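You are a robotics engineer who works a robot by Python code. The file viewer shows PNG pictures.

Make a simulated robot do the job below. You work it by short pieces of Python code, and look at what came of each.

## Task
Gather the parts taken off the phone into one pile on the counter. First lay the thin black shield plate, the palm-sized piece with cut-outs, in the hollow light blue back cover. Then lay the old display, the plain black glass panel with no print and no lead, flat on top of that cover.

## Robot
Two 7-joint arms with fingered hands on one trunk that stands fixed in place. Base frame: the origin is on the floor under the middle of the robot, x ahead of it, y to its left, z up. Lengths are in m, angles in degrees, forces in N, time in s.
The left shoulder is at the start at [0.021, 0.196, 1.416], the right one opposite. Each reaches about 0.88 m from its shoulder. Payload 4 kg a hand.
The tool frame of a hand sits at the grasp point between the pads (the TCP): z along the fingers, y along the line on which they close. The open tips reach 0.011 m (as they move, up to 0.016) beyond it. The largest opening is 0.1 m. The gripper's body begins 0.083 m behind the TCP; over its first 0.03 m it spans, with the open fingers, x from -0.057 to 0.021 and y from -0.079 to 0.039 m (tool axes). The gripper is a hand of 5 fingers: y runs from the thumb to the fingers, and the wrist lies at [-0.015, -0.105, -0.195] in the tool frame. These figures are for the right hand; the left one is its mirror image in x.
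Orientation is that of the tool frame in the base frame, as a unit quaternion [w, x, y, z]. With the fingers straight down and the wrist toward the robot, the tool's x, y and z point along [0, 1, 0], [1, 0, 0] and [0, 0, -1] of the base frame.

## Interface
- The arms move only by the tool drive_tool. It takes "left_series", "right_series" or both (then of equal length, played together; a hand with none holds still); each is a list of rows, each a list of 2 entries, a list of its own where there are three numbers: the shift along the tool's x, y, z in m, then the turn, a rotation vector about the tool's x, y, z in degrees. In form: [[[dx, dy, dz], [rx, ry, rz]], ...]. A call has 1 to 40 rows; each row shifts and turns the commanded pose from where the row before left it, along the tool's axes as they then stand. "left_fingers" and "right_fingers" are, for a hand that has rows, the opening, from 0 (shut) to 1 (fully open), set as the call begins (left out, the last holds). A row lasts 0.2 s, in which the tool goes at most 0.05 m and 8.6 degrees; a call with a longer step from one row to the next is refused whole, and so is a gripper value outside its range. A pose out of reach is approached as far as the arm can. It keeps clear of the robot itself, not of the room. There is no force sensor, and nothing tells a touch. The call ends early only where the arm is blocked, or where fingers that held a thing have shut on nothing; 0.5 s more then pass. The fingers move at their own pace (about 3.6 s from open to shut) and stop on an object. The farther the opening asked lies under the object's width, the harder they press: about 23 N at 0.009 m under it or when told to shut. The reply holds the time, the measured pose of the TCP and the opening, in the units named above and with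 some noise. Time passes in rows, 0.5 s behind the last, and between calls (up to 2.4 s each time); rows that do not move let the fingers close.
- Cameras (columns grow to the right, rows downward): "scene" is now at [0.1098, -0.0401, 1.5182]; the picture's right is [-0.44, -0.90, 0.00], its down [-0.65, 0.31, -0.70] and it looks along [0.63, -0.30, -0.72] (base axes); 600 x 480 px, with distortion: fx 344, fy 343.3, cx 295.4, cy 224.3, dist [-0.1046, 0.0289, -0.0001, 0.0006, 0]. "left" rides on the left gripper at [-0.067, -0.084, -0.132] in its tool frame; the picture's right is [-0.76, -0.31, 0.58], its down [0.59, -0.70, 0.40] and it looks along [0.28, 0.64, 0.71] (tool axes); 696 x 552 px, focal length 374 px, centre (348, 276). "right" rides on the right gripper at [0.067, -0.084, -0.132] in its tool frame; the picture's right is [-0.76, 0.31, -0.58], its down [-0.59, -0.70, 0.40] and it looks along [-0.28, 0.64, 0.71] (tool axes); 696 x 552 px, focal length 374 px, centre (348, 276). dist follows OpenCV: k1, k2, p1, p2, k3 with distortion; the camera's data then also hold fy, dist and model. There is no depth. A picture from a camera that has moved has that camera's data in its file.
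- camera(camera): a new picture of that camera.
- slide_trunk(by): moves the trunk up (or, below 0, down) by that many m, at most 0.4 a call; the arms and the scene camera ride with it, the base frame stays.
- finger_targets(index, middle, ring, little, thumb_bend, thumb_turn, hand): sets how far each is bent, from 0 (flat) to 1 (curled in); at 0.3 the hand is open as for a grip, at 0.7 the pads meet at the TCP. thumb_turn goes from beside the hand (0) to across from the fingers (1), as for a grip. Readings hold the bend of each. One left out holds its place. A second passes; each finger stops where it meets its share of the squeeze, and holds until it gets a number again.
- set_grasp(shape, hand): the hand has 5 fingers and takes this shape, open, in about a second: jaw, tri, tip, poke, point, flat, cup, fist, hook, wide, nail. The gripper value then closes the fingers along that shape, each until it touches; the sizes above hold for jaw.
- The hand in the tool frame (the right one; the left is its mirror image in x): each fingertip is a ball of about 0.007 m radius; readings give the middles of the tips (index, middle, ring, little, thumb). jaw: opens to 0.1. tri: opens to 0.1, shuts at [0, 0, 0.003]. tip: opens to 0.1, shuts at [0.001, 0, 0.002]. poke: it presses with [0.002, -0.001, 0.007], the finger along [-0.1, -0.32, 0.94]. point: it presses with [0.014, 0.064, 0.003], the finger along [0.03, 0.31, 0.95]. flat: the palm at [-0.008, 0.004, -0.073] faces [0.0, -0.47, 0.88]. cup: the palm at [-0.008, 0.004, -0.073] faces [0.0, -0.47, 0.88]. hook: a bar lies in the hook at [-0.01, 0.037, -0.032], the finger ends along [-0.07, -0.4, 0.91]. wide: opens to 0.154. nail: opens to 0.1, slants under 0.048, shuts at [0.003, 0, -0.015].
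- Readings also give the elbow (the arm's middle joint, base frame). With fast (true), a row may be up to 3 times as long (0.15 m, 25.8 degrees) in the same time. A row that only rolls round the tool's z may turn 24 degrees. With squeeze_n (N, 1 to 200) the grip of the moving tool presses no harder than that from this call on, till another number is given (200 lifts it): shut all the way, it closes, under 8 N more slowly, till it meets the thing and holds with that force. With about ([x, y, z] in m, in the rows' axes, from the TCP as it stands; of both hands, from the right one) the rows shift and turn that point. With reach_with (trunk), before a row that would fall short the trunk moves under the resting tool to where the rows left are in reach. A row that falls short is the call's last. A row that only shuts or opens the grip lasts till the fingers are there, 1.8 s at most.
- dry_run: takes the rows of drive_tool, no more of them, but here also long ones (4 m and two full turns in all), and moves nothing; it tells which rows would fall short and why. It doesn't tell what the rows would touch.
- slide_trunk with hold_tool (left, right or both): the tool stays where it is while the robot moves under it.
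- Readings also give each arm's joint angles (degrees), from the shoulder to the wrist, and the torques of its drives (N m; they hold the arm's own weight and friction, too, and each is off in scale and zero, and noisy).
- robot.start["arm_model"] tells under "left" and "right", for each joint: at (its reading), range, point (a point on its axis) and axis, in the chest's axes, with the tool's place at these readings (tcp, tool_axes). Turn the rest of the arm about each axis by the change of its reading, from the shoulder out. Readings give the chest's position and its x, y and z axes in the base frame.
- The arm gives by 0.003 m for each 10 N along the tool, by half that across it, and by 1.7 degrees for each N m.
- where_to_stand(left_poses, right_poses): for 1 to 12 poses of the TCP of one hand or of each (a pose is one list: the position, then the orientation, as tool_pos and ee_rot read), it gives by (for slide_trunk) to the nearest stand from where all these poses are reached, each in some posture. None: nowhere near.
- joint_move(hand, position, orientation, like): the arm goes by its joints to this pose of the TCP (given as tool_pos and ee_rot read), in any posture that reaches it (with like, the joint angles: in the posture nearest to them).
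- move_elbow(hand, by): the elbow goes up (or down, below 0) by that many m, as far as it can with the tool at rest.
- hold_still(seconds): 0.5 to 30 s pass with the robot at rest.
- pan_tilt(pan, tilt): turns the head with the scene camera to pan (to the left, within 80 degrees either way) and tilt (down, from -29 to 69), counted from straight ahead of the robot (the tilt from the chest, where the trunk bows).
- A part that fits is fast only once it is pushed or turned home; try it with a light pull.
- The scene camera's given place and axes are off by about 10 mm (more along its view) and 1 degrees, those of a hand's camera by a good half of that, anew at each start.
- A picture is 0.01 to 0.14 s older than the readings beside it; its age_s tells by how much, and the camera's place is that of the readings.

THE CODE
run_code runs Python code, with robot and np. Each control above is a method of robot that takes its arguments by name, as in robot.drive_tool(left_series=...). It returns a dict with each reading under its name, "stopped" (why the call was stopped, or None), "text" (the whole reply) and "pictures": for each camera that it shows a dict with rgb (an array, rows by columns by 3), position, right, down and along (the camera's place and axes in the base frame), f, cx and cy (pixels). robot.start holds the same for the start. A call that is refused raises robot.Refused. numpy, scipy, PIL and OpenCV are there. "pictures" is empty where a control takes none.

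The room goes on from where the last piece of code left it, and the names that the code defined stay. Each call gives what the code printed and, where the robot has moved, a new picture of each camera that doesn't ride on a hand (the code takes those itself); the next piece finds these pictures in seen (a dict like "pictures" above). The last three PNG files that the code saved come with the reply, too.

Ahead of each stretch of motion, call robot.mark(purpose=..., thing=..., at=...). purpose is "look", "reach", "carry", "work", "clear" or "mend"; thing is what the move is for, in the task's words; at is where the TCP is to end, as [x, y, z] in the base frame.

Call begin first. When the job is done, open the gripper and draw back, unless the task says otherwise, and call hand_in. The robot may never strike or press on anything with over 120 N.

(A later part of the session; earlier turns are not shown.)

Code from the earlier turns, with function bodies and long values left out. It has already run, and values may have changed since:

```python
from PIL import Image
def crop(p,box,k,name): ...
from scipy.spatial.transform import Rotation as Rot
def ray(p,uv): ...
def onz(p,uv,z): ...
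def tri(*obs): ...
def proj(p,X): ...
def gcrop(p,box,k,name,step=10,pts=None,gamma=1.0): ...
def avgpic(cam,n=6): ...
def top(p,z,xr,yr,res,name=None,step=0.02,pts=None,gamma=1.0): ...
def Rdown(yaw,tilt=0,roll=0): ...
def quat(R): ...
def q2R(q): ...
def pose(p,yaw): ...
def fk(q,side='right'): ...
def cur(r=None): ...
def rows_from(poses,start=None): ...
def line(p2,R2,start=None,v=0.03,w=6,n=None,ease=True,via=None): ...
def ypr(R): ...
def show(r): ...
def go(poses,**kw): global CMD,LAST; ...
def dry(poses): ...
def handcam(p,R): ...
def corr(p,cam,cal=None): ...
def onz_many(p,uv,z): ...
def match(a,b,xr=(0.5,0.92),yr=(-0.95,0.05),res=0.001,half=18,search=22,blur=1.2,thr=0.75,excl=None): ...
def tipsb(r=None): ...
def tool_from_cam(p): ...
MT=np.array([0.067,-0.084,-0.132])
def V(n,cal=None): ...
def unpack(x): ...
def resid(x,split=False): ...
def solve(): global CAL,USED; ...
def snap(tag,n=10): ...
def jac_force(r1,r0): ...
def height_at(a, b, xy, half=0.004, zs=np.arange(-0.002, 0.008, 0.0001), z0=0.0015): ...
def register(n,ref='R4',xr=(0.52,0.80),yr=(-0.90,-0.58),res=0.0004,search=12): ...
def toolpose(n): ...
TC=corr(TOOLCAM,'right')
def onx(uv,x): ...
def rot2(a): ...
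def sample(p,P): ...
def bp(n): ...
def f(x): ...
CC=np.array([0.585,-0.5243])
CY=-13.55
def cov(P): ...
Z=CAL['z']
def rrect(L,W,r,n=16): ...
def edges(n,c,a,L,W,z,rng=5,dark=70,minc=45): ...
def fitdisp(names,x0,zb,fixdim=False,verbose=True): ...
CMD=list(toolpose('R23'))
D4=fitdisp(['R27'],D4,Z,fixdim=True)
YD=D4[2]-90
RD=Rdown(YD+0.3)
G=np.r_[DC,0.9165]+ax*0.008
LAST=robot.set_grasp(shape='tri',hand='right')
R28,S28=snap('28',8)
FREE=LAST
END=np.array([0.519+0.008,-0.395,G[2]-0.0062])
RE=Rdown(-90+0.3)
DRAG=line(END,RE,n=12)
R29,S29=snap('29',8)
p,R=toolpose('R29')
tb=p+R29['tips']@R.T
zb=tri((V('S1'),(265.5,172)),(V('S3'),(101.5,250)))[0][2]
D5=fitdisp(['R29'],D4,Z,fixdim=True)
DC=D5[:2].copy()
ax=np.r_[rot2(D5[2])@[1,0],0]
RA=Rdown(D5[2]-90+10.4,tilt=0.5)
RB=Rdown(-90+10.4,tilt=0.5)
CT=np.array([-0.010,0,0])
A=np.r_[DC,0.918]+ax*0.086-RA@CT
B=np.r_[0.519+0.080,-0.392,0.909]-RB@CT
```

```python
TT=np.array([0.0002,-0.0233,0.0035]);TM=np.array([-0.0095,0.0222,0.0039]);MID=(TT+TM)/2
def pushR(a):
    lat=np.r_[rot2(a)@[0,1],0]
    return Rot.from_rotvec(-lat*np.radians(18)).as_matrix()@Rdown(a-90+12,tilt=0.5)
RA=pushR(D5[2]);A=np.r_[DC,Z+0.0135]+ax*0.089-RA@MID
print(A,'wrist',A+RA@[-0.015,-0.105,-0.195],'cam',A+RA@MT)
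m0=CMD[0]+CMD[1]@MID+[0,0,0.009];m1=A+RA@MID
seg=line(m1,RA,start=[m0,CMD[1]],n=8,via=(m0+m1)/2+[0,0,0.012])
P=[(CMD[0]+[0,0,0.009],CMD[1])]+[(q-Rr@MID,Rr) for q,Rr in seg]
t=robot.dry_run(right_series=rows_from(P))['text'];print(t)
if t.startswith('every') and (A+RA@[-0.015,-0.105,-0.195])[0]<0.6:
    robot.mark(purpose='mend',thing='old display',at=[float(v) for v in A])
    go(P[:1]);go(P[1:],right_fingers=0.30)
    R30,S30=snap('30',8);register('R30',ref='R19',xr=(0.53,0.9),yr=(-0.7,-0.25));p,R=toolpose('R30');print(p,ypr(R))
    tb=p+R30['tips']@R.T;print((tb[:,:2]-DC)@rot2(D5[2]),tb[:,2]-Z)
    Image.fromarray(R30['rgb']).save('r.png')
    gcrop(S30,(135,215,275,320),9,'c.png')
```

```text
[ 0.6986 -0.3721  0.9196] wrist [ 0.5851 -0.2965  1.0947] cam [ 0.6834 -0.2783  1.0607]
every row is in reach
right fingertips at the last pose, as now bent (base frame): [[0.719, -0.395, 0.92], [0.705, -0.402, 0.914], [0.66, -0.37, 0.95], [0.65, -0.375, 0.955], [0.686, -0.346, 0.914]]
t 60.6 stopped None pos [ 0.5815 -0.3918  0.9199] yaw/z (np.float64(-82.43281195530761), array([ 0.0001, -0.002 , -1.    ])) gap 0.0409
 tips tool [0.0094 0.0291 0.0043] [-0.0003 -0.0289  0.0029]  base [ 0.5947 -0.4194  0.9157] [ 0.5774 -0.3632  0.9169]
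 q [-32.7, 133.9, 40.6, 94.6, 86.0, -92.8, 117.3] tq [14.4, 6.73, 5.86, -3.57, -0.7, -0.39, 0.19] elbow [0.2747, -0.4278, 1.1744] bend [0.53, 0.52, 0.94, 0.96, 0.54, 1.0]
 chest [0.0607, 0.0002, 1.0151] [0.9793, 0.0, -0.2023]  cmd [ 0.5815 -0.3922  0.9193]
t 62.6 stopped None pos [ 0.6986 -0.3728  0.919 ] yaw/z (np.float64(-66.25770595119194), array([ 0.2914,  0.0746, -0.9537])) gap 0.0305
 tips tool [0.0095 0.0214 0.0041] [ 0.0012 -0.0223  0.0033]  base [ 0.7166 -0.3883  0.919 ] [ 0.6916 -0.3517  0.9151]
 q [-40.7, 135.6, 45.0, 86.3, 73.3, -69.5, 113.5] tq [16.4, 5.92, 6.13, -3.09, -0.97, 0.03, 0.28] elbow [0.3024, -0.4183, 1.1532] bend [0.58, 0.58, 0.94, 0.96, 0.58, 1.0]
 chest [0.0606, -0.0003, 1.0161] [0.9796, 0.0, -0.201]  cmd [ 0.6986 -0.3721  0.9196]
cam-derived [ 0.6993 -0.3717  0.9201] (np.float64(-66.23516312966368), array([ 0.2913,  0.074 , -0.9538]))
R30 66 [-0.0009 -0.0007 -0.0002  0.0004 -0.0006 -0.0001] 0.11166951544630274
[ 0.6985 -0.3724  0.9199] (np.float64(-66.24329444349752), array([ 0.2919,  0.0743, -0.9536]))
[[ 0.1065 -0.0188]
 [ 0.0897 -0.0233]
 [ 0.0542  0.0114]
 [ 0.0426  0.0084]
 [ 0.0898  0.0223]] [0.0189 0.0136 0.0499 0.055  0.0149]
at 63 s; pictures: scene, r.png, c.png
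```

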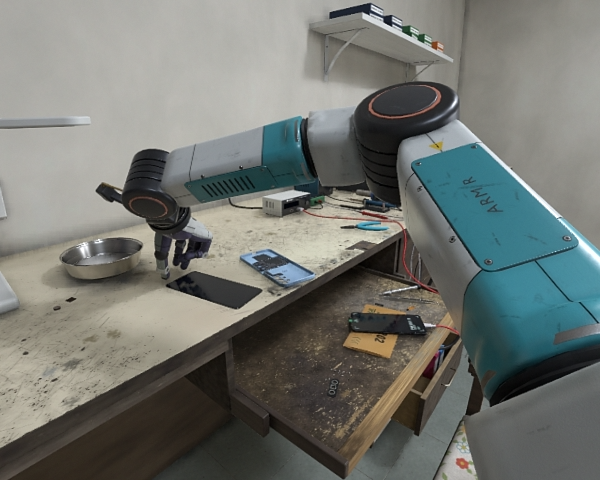

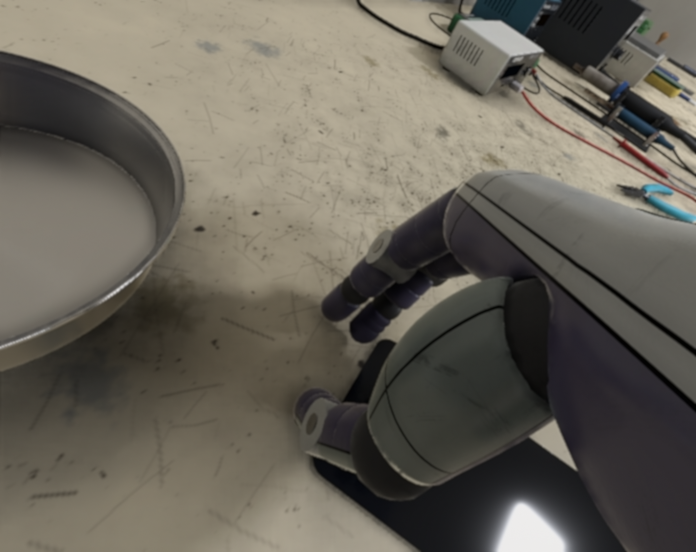

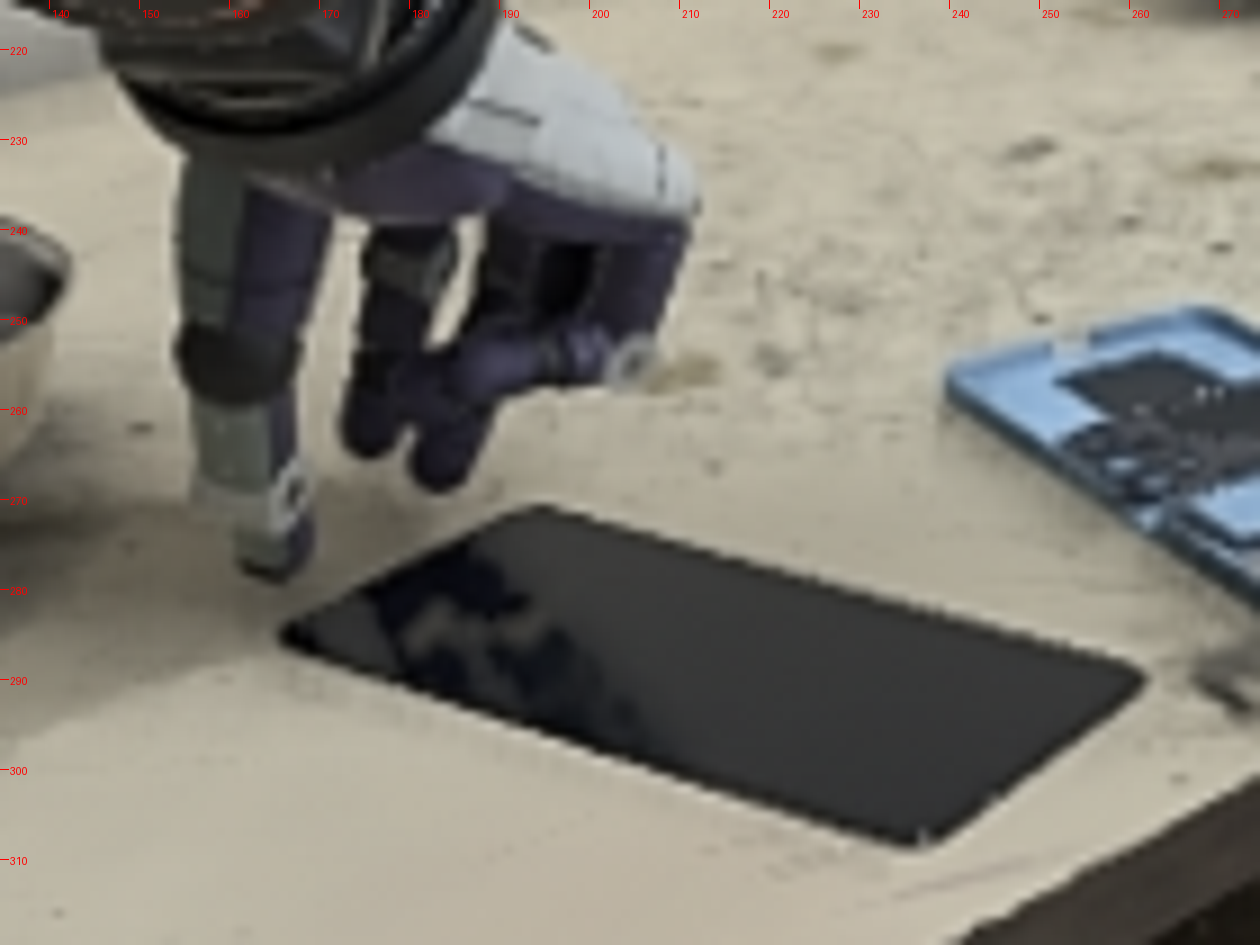

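```python
FREE=LAST
zp=Z+0.0135-0.008
def pushpose(u,back=0.0825):
    a=D5[2]*(1-u);Rr=0.0895/np.sin(np.radians(D5[2]))
    c=DC+Rr*np.array([np.sin(np.radians(a))-np.sin(np.radians(D5[2])),np.cos(np.radians(D5[2]))-np.cos(np.radians(a))])
    Rq=pushR(a);return np.r_[c+rot2(a)@[back,0],zp]-Rq@MID,Rq
print(pushpose(1)[0])
robot.mark(purpose='work',thing='old display',at=[float(v) for v in pushpose(1)[0]])
go(line(*pushpose(0,0.0885),n=2));jac_force(LAST,FREE)
go([pushpose(0,0.085),pushpose(0.02)]+[pushpose(u) for u in (0.08,0.17,0.27,0.38,0.48,0.57,0.63)]);jac_force(LAST,FREE)
R31,S31=snap('31',8);register('R31',ref='R19',xr=(0.53,0.9),yr=(-0.7,-0.25));p,R=toolpose('R31');print(p,ypr(R))
tb=p+R31['tips']@R.T;print(tb[[1,4]]-[0,0,Z])
Image.fromarray(R31['rgb']).save('r.png')
top(V('S31'),Z+0.001,(0.43,0.71),(-0.56,-0.31),0.0003,'a.png',step=0.02,gamma=0.7,pts=tb[[1,4]]);
```

```text
[ 0.6048 -0.4012  0.9116]
t 63.4 stopped None pos [ 0.6986 -0.3736  0.9127] yaw/z (np.float64(-66.28702292624925), array([ 0.2955,  0.0734, -0.9525])) gap 0.0309
 tips tool [0.0095 0.0214 0.0041] [ 0.0012 -0.0223  0.0033]  base [ 0.7166 -0.3891  0.9128] [ 0.6917 -0.3525  0.9087]
 q [-41.2, 135.5, 44.6, 86.9, 72.3, -69.1, 114.6] tq [14.36, 6.02, 4.83, -2.3, -0.37, 0.1, 0.2] elbow [0.3032, -0.4218, 1.1511] bend [0.58, 0.58, 0.94, 0.96, 0.58, 1.0]
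 chest [0.0602, -0.0003, 1.0163] [0.9797, 0.0, -0.2006]  cmd [ 0.6981 -0.3722  0.9116]
Jz [ 0.6185  0.1074  0.3327 -0.2039 -0.1173  0.0233  0.0193] dtau [-2.04  0.1  -1.3   0.79  0.6   0.07 -0.08] F ext [-0.1012 -0.7425  3.9114]
t 65.7 stopped None pos [ 0.6381 -0.3948  0.9134] yaw/z (np.float64(-73.8201659446897), array([ 0.308 ,  0.0371, -0.9507])) gap 0.0313
 tips tool [0.0095 0.0214 0.0041] [-0.0012 -0.0231  0.0034]  base [ 0.654  -0.4125  0.9135] [ 0.6316 -0.3729  0.9086]
 q [-34.7, 128.2, 42.2, 99.5, 69.2, -77.7, 123.7] tq [12.49, 7.09, 5.01, -2.58, -0.39, -0.47, 0.04] elbow [0.2611, -0.4543, 1.1543] bend [0.58, 0.58, 0.94, 0.96, 0.57, 1.0]
 chest [0.0606, -0.0003, 1.0162] [0.9793, 0.0, -0.2022]  cmd [ 0.6378 -0.3931  0.9116]
Jz [ 0.5576  0.1362  0.3497 -0.1753 -0.1282  0.0033  0.0195] dtau [-3.91  1.17 -1.12  0.51  0.58 -0.5  -0.24] F ext [1.9615 0.3172 3.5543]
cam-derived [ 0.6378 -0.3918  0.9141] (np.float64(-73.76709574871659), array([ 0.3109,  0.0329, -0.9499]))
R31 163 [-0.0002 -0.0014  0.0002  0.0013 -0.0001  0.0001] 0.10950450599475986
[ 0.6376 -0.393   0.9142] (np.float64(-73.76545461064971), array([ 0.311 ,  0.0341, -0.9498]))
[[ 0.6365 -0.4162  0.0086]
 [ 0.6311 -0.3711  0.0082]]
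at 66 s; pictures: scene, r.png, a.png
```

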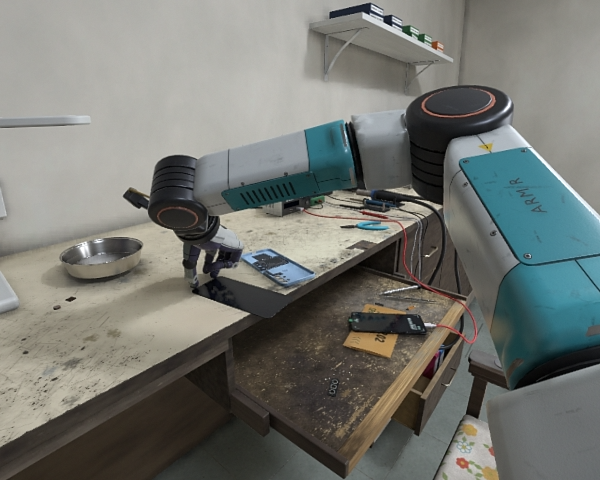

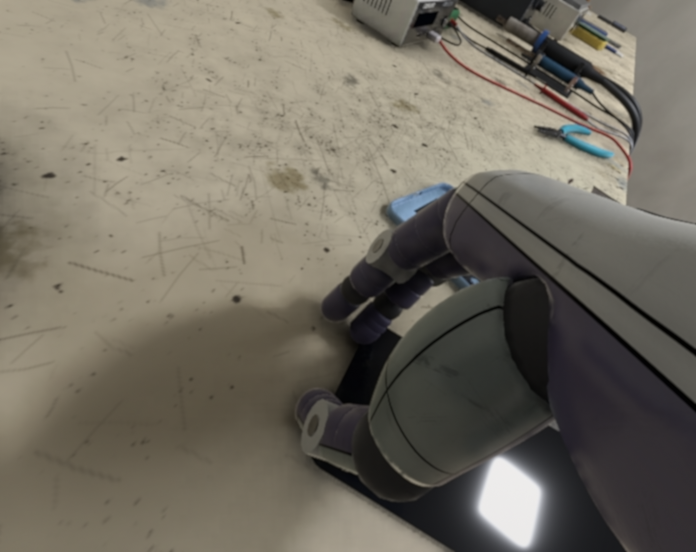

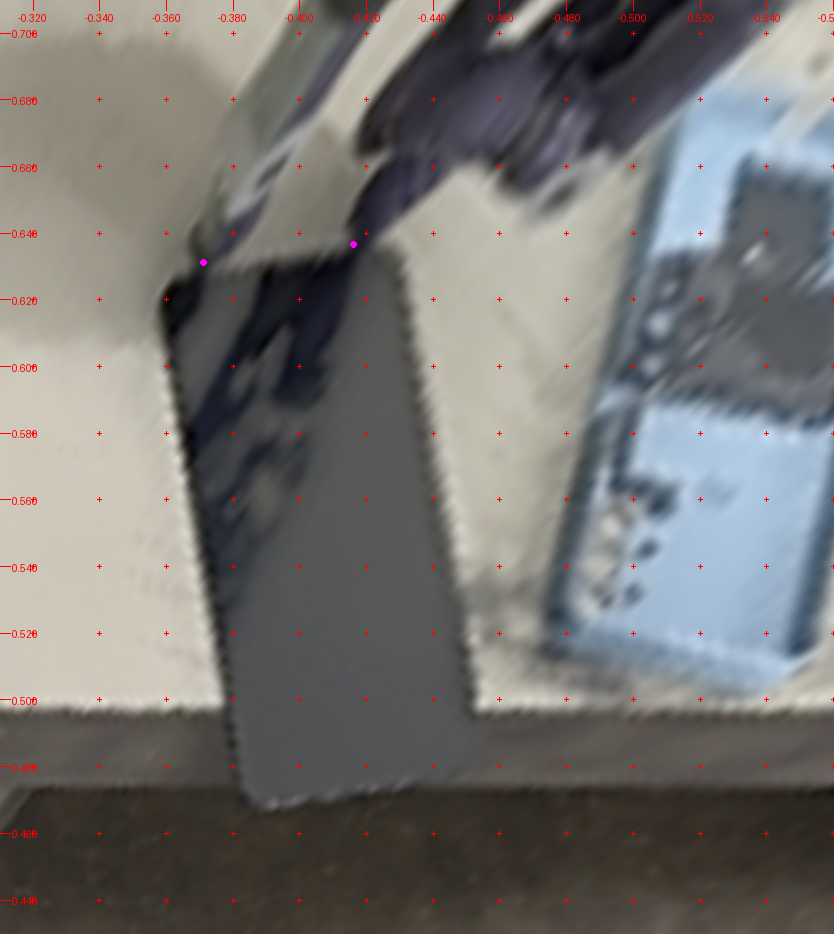

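```python
D6=fitdisp(['R31','S31'],np.r_[0.553,-0.4065,9.3,D5[3:]],Z,fixdim=True);print(D6)
if abs(D6[0]-0.553)<0.003:
    P=[pushpose(u) for u in (0.70,0.79,0.88,0.95,1.0)]
    P=[(q+[0,-0.0008*(i+1),0],Rq) for i,(q,Rq) in enumerate(P)]
    P+=[(P[-1][0]+[0.001,0,0.006],P[-1][1]),(P[-1][0]+[0.0,0,0.018],P[-1][1])]
    go(P)
    R32,S32=snap('32',8);register('R32',ref='R19',xr=(0.53,0.9),yr=(-0.7,-0.25))
    top(V('S32'),Z+0.001,(0.42,0.70),(-0.56,-0.31),0.0003,'a.png',step=0.02,gamma=0.7);
    top(V('R32'),Z+0.001,(0.42,0.70),(-0.56,-0.31),0.0003,'b.png',step=0.02,gamma=0.7);
```

```text
R31 {'L': (11, 0.19), 'R': (3, 0.54), 'F': (6, 0.01)}
S31 {'L': (25, -0.13), 'R': (31, 0.26), 'F': (8, 0.13)}
[ 0.5521 -0.4064  9.8344  0.16    0.0737  0.0015]
t 67.6 stopped None pos [ 0.6048 -0.4053  0.9297] yaw/z (np.float64(-78.2703664095052), array([ 0.305 ,  0.0107, -0.9523])) gap 0.0301
 tips tool [0.0095 0.0214 0.0041] [-0.0012 -0.0238  0.003 ]  base [ 0.6192 -0.4242  0.9298] [ 0.5998 -0.3823  0.9252]
 q [-29.7, 125.1, 40.8, 104.3, 70.1, -83.7, 126.2] tq [12.69, 8.91, 6.77, -3.13, -0.89, -0.13, 0.26] elbow [0.2389, -0.4652, 1.1572] bend [0.58, 0.58, 0.94, 0.96, 0.58, 1.0]
 chest [0.0607, -0.0005, 1.0162] [0.9793, 0.0, -0.2024]  cmd [ 0.6048 -0.4052  0.9296]
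cam-derived [ 0.6049 -0.4055  0.9292] (np.float64(-78.25650685602864), array([ 0.3057,  0.0063, -0.9521]))
R32 166 [-0.0008 -0.0002  0.0003  0.0009 -0.0006  0.0004] 0.12228472026235268
at 68 s; pictures: scene, a.png, b.png
```

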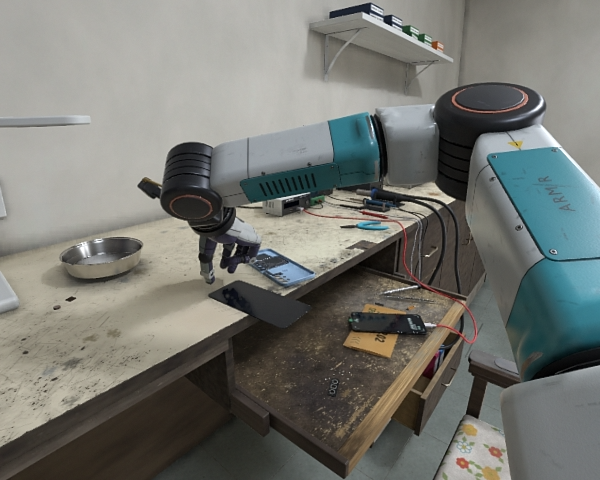

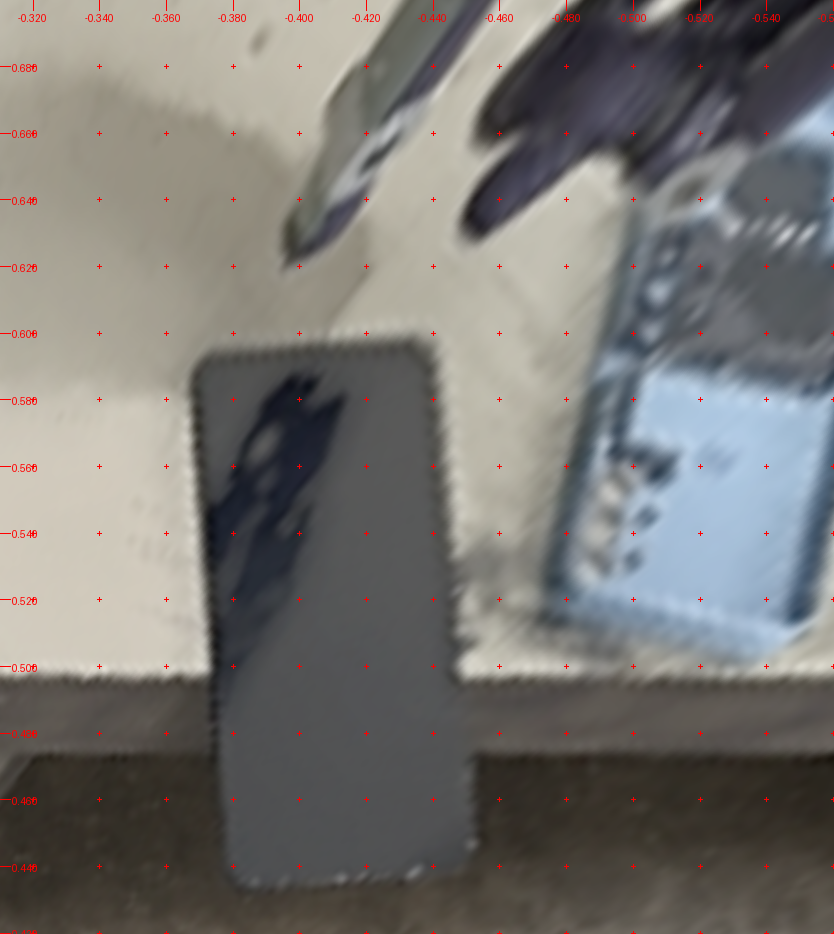

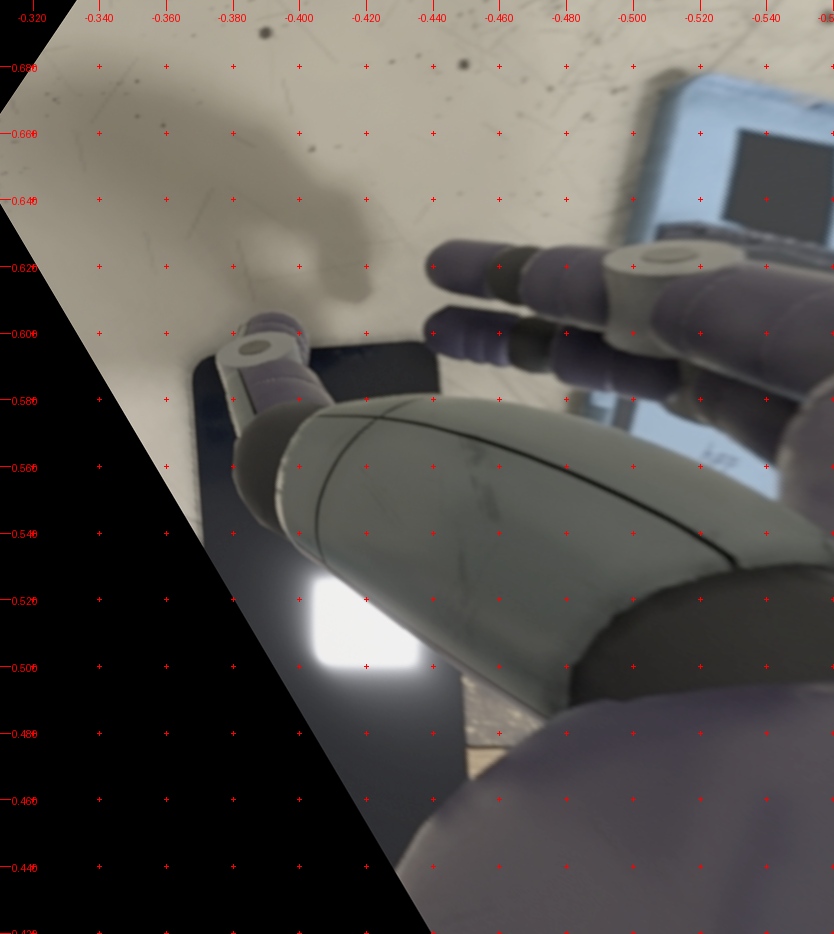

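```python
D7=fitdisp(['R32','S32'],np.r_[0.5165,-0.4102,4.3,D5[3:]],Z,fixdim=True);print(D7)
DC=D7[:2].copy();ax=np.r_[rot2(D7[2])@[1,0],0];RG=Rdown(D7[2]-90,tilt=0)
G=np.r_[DC,0.918]-ax*0.042
P=line(G,RG,n=11,via=[0.50,-0.411,0.94])
t=robot.dry_run(right_series=rows_from(P+[(G-[0,0,0.014],RG)]))['text'];print(t)
if t.startswith('every'):
    robot.mark(purpose='reach',thing='old display',at=[float(G[0]),float(G[1]),0.9055])
    go(P,right_fingers=0.88,squeeze_n=12);print(LAST['right_fingertips'])
    R33,S33=snap('33',8);register('R33',ref='R15',xr=(0.5,0.85),yr=(-0.7,-0.3));p,R=toolpose('R33');print(p,ypr(R))
    D8=fitdisp(['R33'],D7,Z,fixdim=True);print(D8)
    tb=p+R33['tips']@R.T;print(tb[[0,1,4]],(tb[[0,1,4],:2]-D8[:2])@rot2(D8[2]),tb[:,2]-Z)
    Image.fromarray(R33['rgb']).save('r.png')
    top(V('R33'),Z+0.001,(0.42,0.62),(-0.54,-0.33),0.00022,'a.png',step=0.02,gamma=0.6,pts=tb[[0,1,4]]);
    gcrop(S33,(200,240,340,345),9,'c.png',gamma=0.7)
```

```text
R32 {'L': (9, 0.16), 'R': (6, 0.27), 'F': (8, 0.02)}
S32 {'L': (18, -0.04), 'R': (20, 0.13), 'F': (16, 0.16)}
[ 0.5163 -0.4096  4.4671  0.16    0.0737  0.0015]
every row is in reach
right fingertips at the last pose, as now bent (base frame): [[0.485, -0.435, 0.9], [0.467, -0.436, 0.9], [0.449, -0.398, 0.945], [0.441, -0.4, 0.953], [0.472, -0.39, 0.901]]
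t 70.3 stopped None pos [ 0.4755 -0.4133  0.9178] yaw/z (np.float64(-85.52903335163529), array([-0.0022,  0.0059, -1.    ])) gap 0.0904
 tips tool [0.0085 0.0498 0.0017] [-0.0002 -0.0522  0.0031]  base [ 0.4879 -0.4623  0.9158] [ 0.4712 -0.3613  0.915 ]
 q [-18.2, 119.0, 33.7, 115.9, 82.9, -101.4, 124.6] tq [10.73, 10.07, 6.05, -2.39, -0.69, -0.53, 0.27] elbow [0.1924, -0.4879, 1.1567] bend [0.36, 0.35, 0.94, 0.96, 0.35, 0.98]
 chest [0.0601, -0.0005, 1.0175] [0.9797, 0.0, -0.2006]  cmd [ 0.4744 -0.4129  0.918 ]
[[0.0085, 0.0498, 0.0017], [-0.0086, 0.0512, 0.0038], [-0.0238, -0.017, -0.0409], [-0.0338, -0.0161, -0.0493], [-0.0002, -0.0522, 0.0031]]
cam-derived [ 0.4746 -0.4115  0.9181] (np.float64(-85.50668945067288), array([-0.003 ,  0.0021, -1.    ]))
R33 40 [-0.0002 -0.0011  0.0002 -0.0008 -0.0028  0.    ] 0.2494453292752003
[ 0.4748 -0.4127  0.9182] (np.float64(-85.50383486389774), array([-0.0002,  0.0013, -1.    ]))
R33 {'L': (25, 0.22), 'R': (29, 0.19), 'F': (13, 0.0)}
[ 0.5166 -0.4094  4.1925  0.16    0.0737  0.0015]
[[ 0.4871 -0.4617  0.9165]
 [ 0.4702 -0.4644  0.9144]
 [ 0.4705 -0.3607  0.9152]] [[-0.0332 -0.05  ]
 [-0.0503 -0.0515]
 [-0.0425  0.052 ]] [0.0154 0.0133 0.0581 0.0665 0.0141]
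at 70 s; pictures: scene, r.png, a.png, c.png
```

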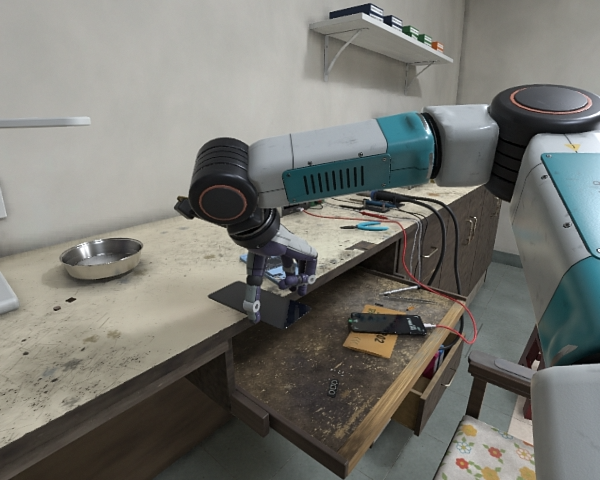

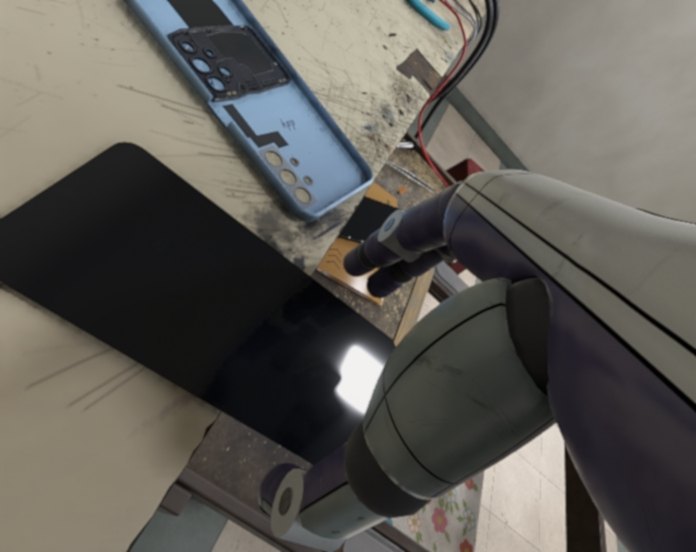

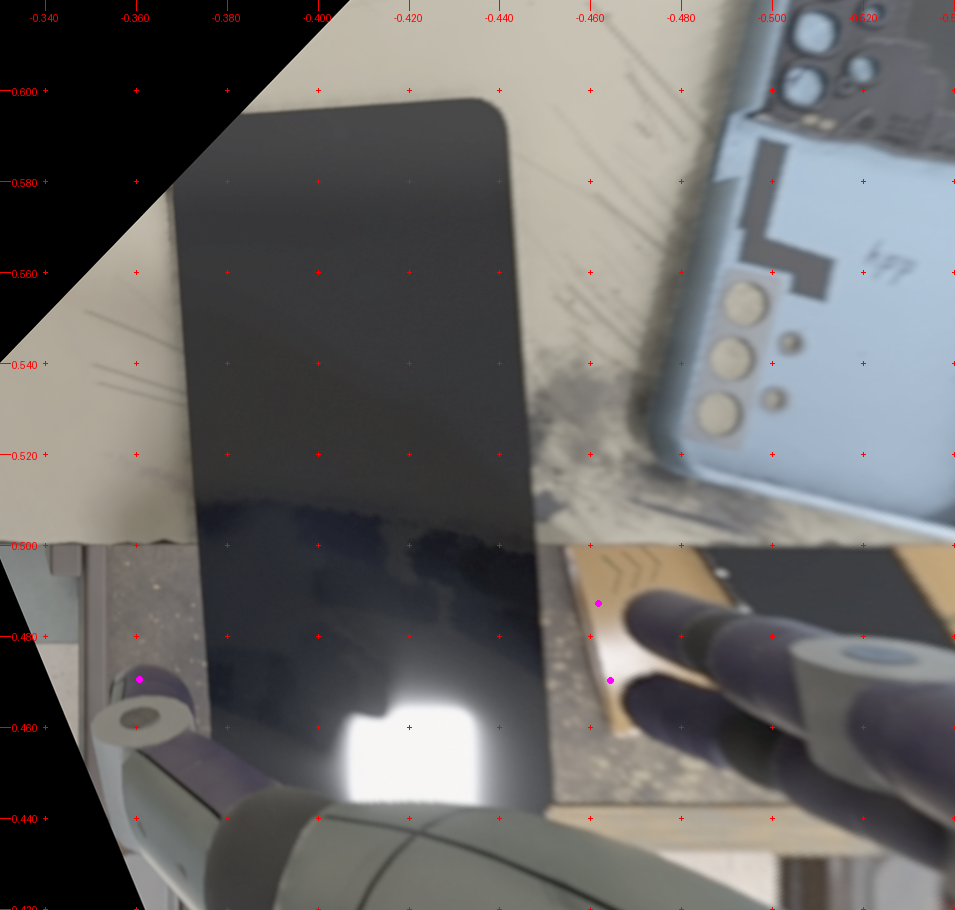

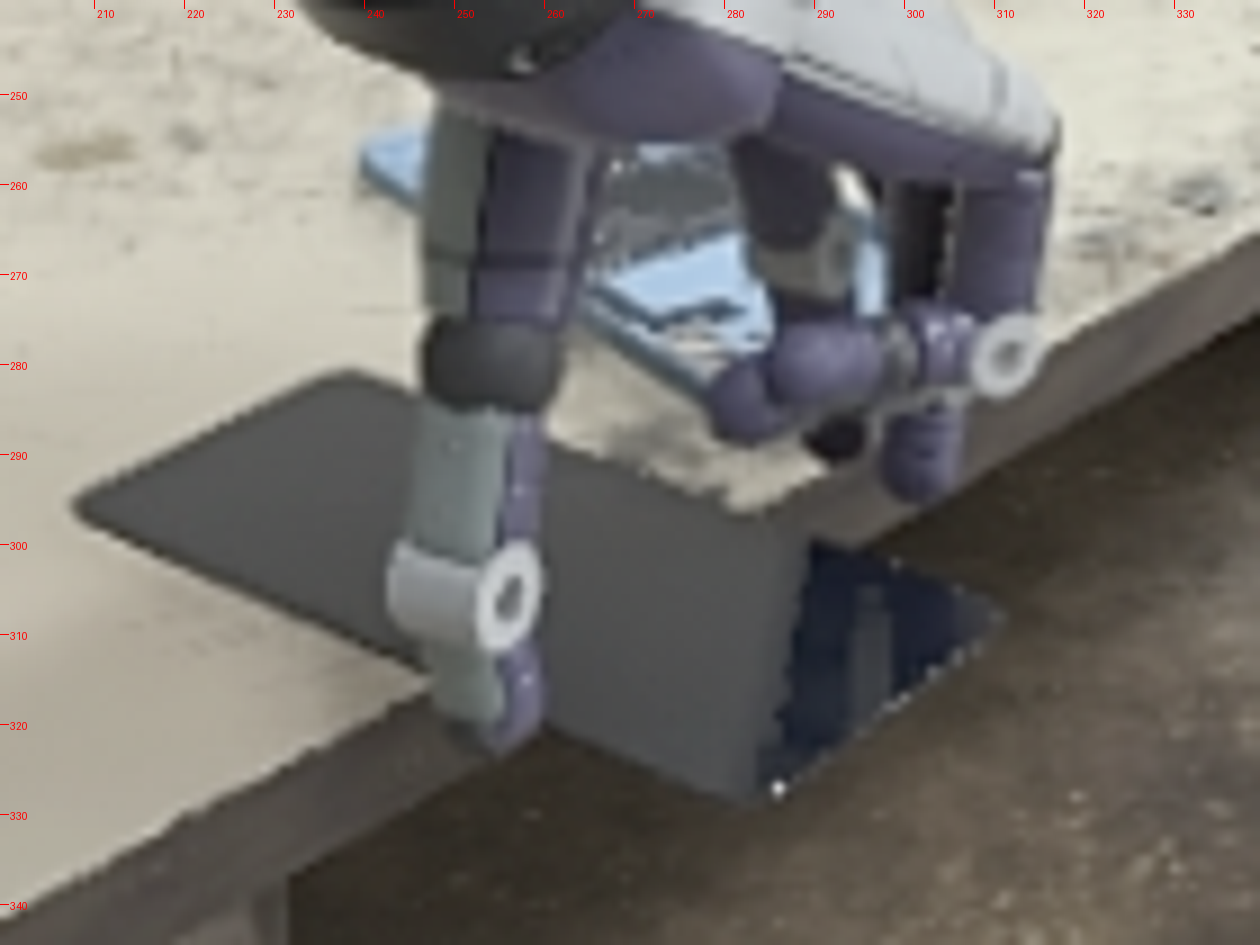

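```python
RG=Rdown(D8[2]-90+0.1)
G2=np.r_[G[:2],0.9050]+ax*0.0012
go(line(G2,RG,n=3));FREE=LAST
go([(G2,RG)]*2,right_fingers=0,squeeze_n=12);jac_force(LAST,FREE);print(LAST['right_fingertips'])
R34,S34=snap('34',8);register('R34',ref='R33',xr=(0.5,0.85),yr=(-0.8,-0.3));p,R=toolpose('R34');print(p,ypr(R))
D9=fitdisp(['R34'],D8,Z,fixdim=True);print(D9)
tb=p+R34['tips']@R.T;print((tb[[0,1,4],:2]-D9[:2])@rot2(D9[2]),tb[:,2]-Z)
Image.fromarray(R34['rgb']).save('r.png')
gcrop(S34,(200,240,340,345),9,'c.png',gamma=0.7)
```

```text
t 71.1 stopped None pos [ 0.476  -0.4134  0.9057] yaw/z (np.float64(-85.52938965190611), array([-0.0042,  0.0058, -1.    ])) gap 0.0904
 tips tool [0.0085 0.0498 0.0017] [-0.0002 -0.0522  0.0031]  base [ 0.4883 -0.4624  0.9037] [ 0.4717 -0.3614  0.9029]
 q [-19.5, 118.8, 33.1, 116.4, 81.9, -100.1, 125.7] tq [10.39, 9.95, 6.17, -2.37, -0.81, -0.43, 0.26] elbow [0.193, -0.4887, 1.1577] bend [0.36, 0.35, 0.94, 0.96, 0.35, 0.98]
 chest [0.0601, -0.0005, 1.0175] [0.9797, 0.0, -0.2006]  cmd [ 0.4756 -0.4128  0.905 ]
t 73.4 stopped None pos [ 0.476  -0.4135  0.9061] yaw/z (np.float64(-85.52903335163529), array([-0.0022,  0.0059, -1.    ])) gap 0.0697
 tips tool [0.0088 0.0407 0.0045] [ 0.0007 -0.0438  0.0028]  base [ 0.4879 -0.4534  0.9013] [ 0.4733 -0.3698  0.9036]
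 q [-19.5, 118.8, 33.1, 116.4, 81.9, -100.1, 125.7] tq [10.51, 10.27, 6.07, -2.49, -0.62, -0.38, 0.25] elbow [0.193, -0.4887, 1.1577] bend [0.43, 0.43, 0.98, 1.0, 0.42, 0.99]
 chest [0.06, -0.0005, 1.0175] [0.9797, 0.0, -0.2005]  cmd [ 0.4756 -0.4128  0.905 ]
Jz [ 0.3959  0.1866  0.2928 -0.1202 -0.0916 -0.0512  0.0089] dtau [ 0.12  0.32 -0.1  -0.12  0.19  0.05 -0.01] F ext [ 0.3063 -0.6461  0.0715]
[[0.0088, 0.0407, 0.0045], [-0.0091, 0.0399, 0.0037], [-0.0228, -0.0189, -0.0482], [-0.0307, -0.0173, -0.0581], [0.0007, -0.0438, 0.0028]]
cam-derived [ 0.4754 -0.4128  0.9058] (np.float64(-85.37896116434862), array([-0.0017,  0.0031, -1.    ]))
R34 116 [-0.0003  0.0002 -0.0007 -0.0019 -0.0016 -0.0016] 0.09348428398142353
[ 0.4751 -0.4128  0.9052] (np.float64(-85.46778348082346), array([-0.0001,  0.0012, -1.    ]))
R34 {'L': (22, 0.29), 'R': (21, 0.17), 'F': (12, -0.0)}
[ 0.5167 -0.4073  4.27    0.16    0.0737  0.0016]
[[-0.0329 -0.043 ]
 [-0.0508 -0.0423]
 [-0.0414  0.0415]] [-0.0004  0.0004  0.0524  0.0623  0.0014]
at 73 s; pictures: scene, r.png, c.png
```

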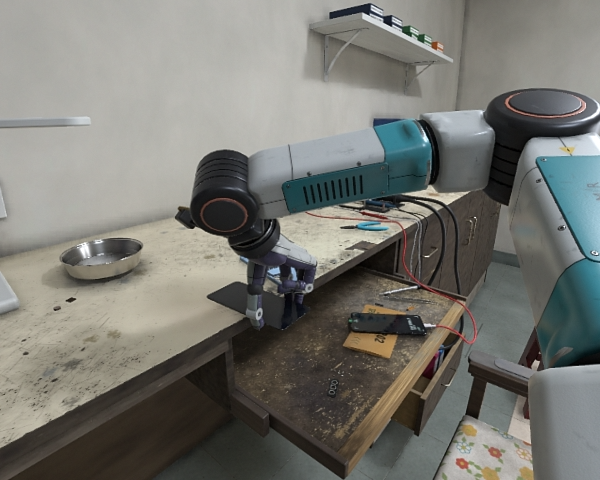

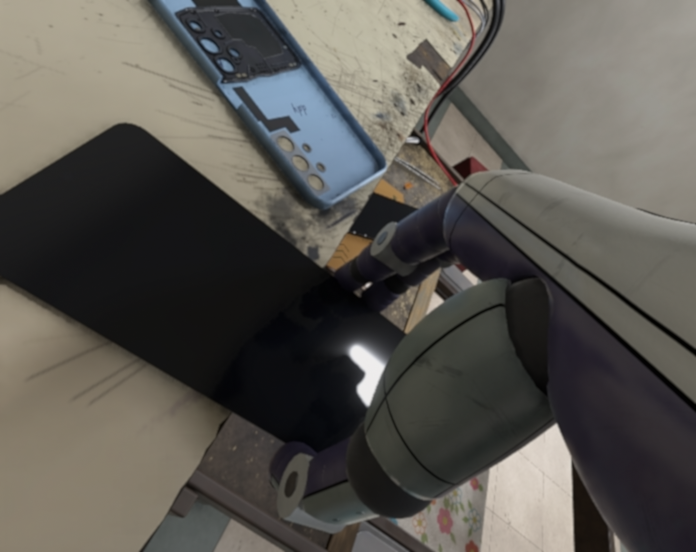

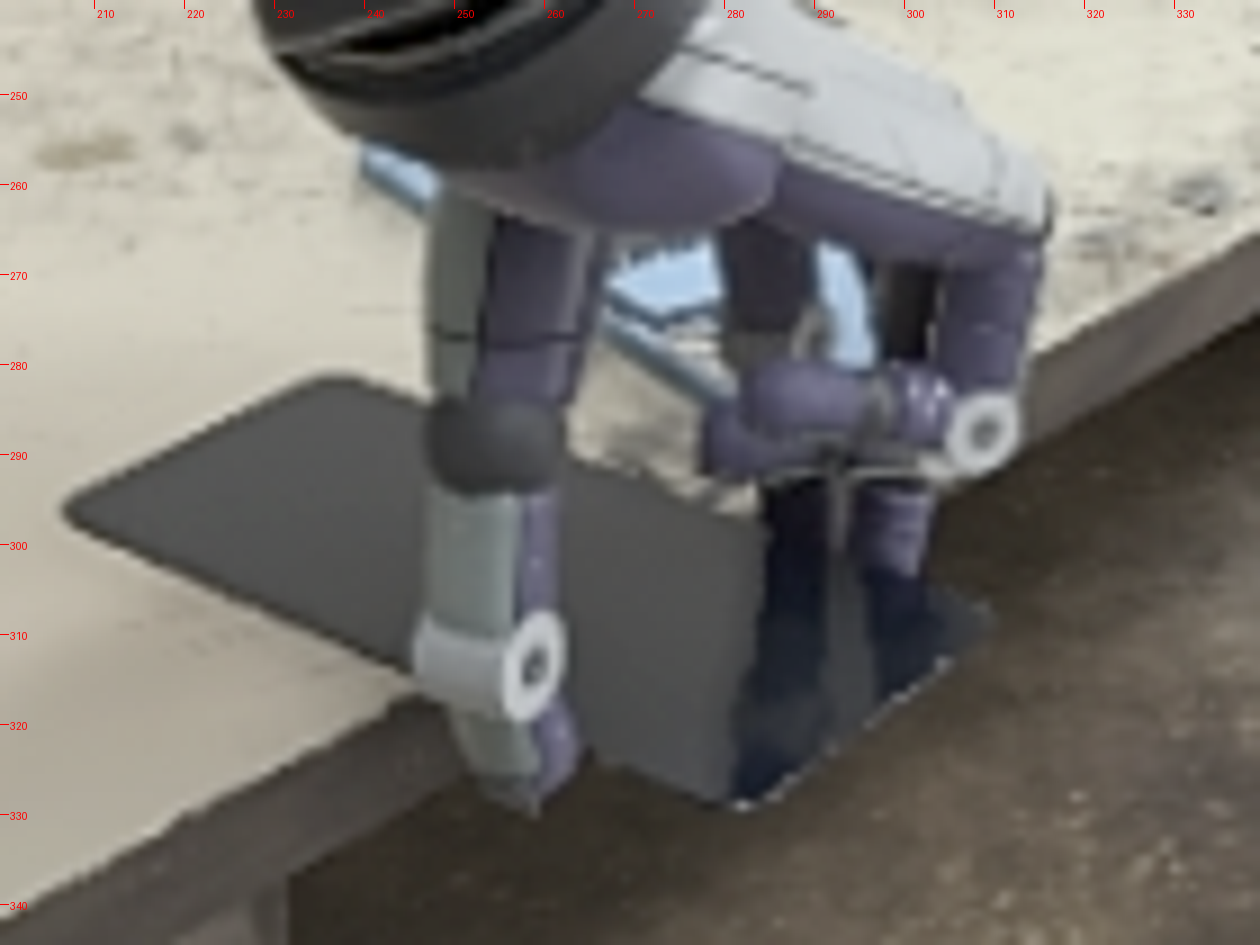

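```python
p,R=toolpose('R34');DT=R.T@(np.r_[D9[:2],Z]-p);DR=R.T@Rot.from_euler('z',D9[2],degrees=True).as_matrix();print(DT)
robot.mark(purpose='carry',thing='old display',at=[0.545,-0.517,0.916])
b=CMD[0].copy()
go([(b+d,RG) for d in np.array([[0,0,0.002],[0,0,0.006],[0,0,0.012],[0.003,0,0.018]])])
R35,S35=snap('35',8);register('R35',ref='R33',xr=(0.5,0.85),yr=(-0.8,-0.3));p,R=toolpose('R35');print(p,ypr(R))
def outline(L,W,r):
    o=[]
    for sx,sy,a0 in [(1,1,0),(-1,1,90),(-1,-1,180),(1,-1,270)]:
        for a in np.radians(a0+np.array([0,45,90])): o.append((sx*(L/2-r)+r*np.cos(a),sy*(W/2-r)+r*np.sin(a),0))
    for s in np.linspace(-0.05,0.05,5): o+=[(s,W/2,0),(s,-W/2,0)]
    return np.array(o)
DO=outline(0.160,0.074,0.007)
def disp_pts(p,R): return p+(DT+(DO+[0,0,0.001])@DR.T)@R.T
gcrop(R35,(0,0,460,552),2,'b.png',gamma=0.6,step=20,pts=proj(V('R35'),disp_pts(p,R)))
gcrop(S35,(200,240,340,345),9,'c.png',gamma=0.7,pts=proj(V('S35'),disp_pts(p,R)))
CO=outline(0.166,0.0765,0.009);COb=np.c_[CO[:,:2]@rot2(CY).T+CC,np.full(len(CO),Z+0.0077)]
top(V('R33'),Z+0.0077,(0.49,0.69),(-0.59,-0.46),0.00018,'a.png',step=0.01,gamma=0.8,pts=COb);
```

```text
[ 0.0419 -0.0021  0.0041]
time_s: 74.5
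left_tool_pos: [0.3115, -0.0169, 0.7014]
left_ee_rot: [-0.02, 0.707, 0.707, -0.022]
left_finger_gap: 0.0999
left_shape: jaw
left_bend: [0.3, 0.3, 0.3, 0.3, 0.3, 0.98]
left_fingertips: [[-0.0062, 0.0552, -0.0001], [0.0116, 0.057, 0.0033], [0.028, 0.0579, -0.0001], [0.0432, 0.0533, -0.0211], [-0.0001, -0.0585, 0.003]]
left_joint angles: [6.7, -2.3, -52.7, 143.7, -34.4, -114.9, 29.1]
left_joint torques: [3.81, -4.52, -0.81, 6.51, -0.17, 0.74, 0.04]
left_elbow: [0.0692, 0.1575, 0.6717]
right_tool_pos: [0.4764, -0.4132, 0.9212]
right_ee_rot: [-0.003, 0.999, 0.038, -0.001]
right_finger_gap: 0.0383
right_shape: tri
right_bend: [0.57, 0.56, 1.0, 1.0, 0.57, 1.0]
right_fingertips: [[0.0085, 0.0237, 0.0036], [-0.0091, 0.0252, 0.0023], [-0.0244, -0.0196, -0.0552], [-0.0319, -0.0166, -0.063], [0.0013, -0.0198, 0.0012]]
right_joint angles: [-18.1, 119.5, 33.7, 115.3, 83.3, -101.2, 124.2]
right_joint torques: [10.36, 10.99, 6.0, -2.78, -0.67, -0.5, 0.21]
right_elbow: [0.1894, -0.4883, 1.159]
right joints allow a turn about the tool's z of: [80.0, -270.0]
trunk travel left (down, up): [-0.214, 0.533]
chest position: [0.06, -0.0005, 1.0175]
chest axes: [[0.9797, 0.0, -0.2005], [0.0, 1.0, 0.0001], [0.2005, -0.0001, 0.9797]]
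head pan, tilt: [-49.9, 16.0]
stopped in row 4 (right hand): the held thing left the tool; the commanded pose is now the measured one
t 74.5 stopped stopped in row 4 (right hand): the held thing left the tool; the commanded pose is now the measured one pos [ 0.4764 -0.4132  0.9212] yaw/z (np.float64(-85.64357048683337), array([-0.0022,  0.0059, -1.    ])) gap 0.0383
 tips tool [0.0085 0.0237 0.0036] [ 0.0013 -0.0198  0.0012]  base [ 0.4867 -0.4362  0.9174] [ 0.4762 -0.3934  0.9201]
 q [-18.1, 119.5, 33.7, 115.3, 83.3, -101.2, 124.2] tq [10.36, 10.99, 6.0, -2.78, -0.67, -0.5, 0.21] elbow [0.1894, -0.4883, 1.159] bend [0.57, 0.56, 1.0, 1.0, 0.57, 1.0]
 chest [0.06, -0.0005, 1.0175] [0.9797, 0.0, -0.2005]  cmd [ 0.4764 -0.4132  0.9212]
cam-derived [ 0.4778 -0.4111  0.9204] (np.float64(-85.3707354814545), array([-0.0026,  0.003 , -1.    ]))
R35 120 [-0.001  -0.0015  0.0001 -0.0013 -0.0022 -0.0023] 0.10695803817572203
[ 0.4769 -0.4126  0.9206] (np.float64(-85.50393113777251), array([-0.0004,  0.0018, -1.    ]))
at 76 s; pictures: scene, b.png, c.png, a.png
```

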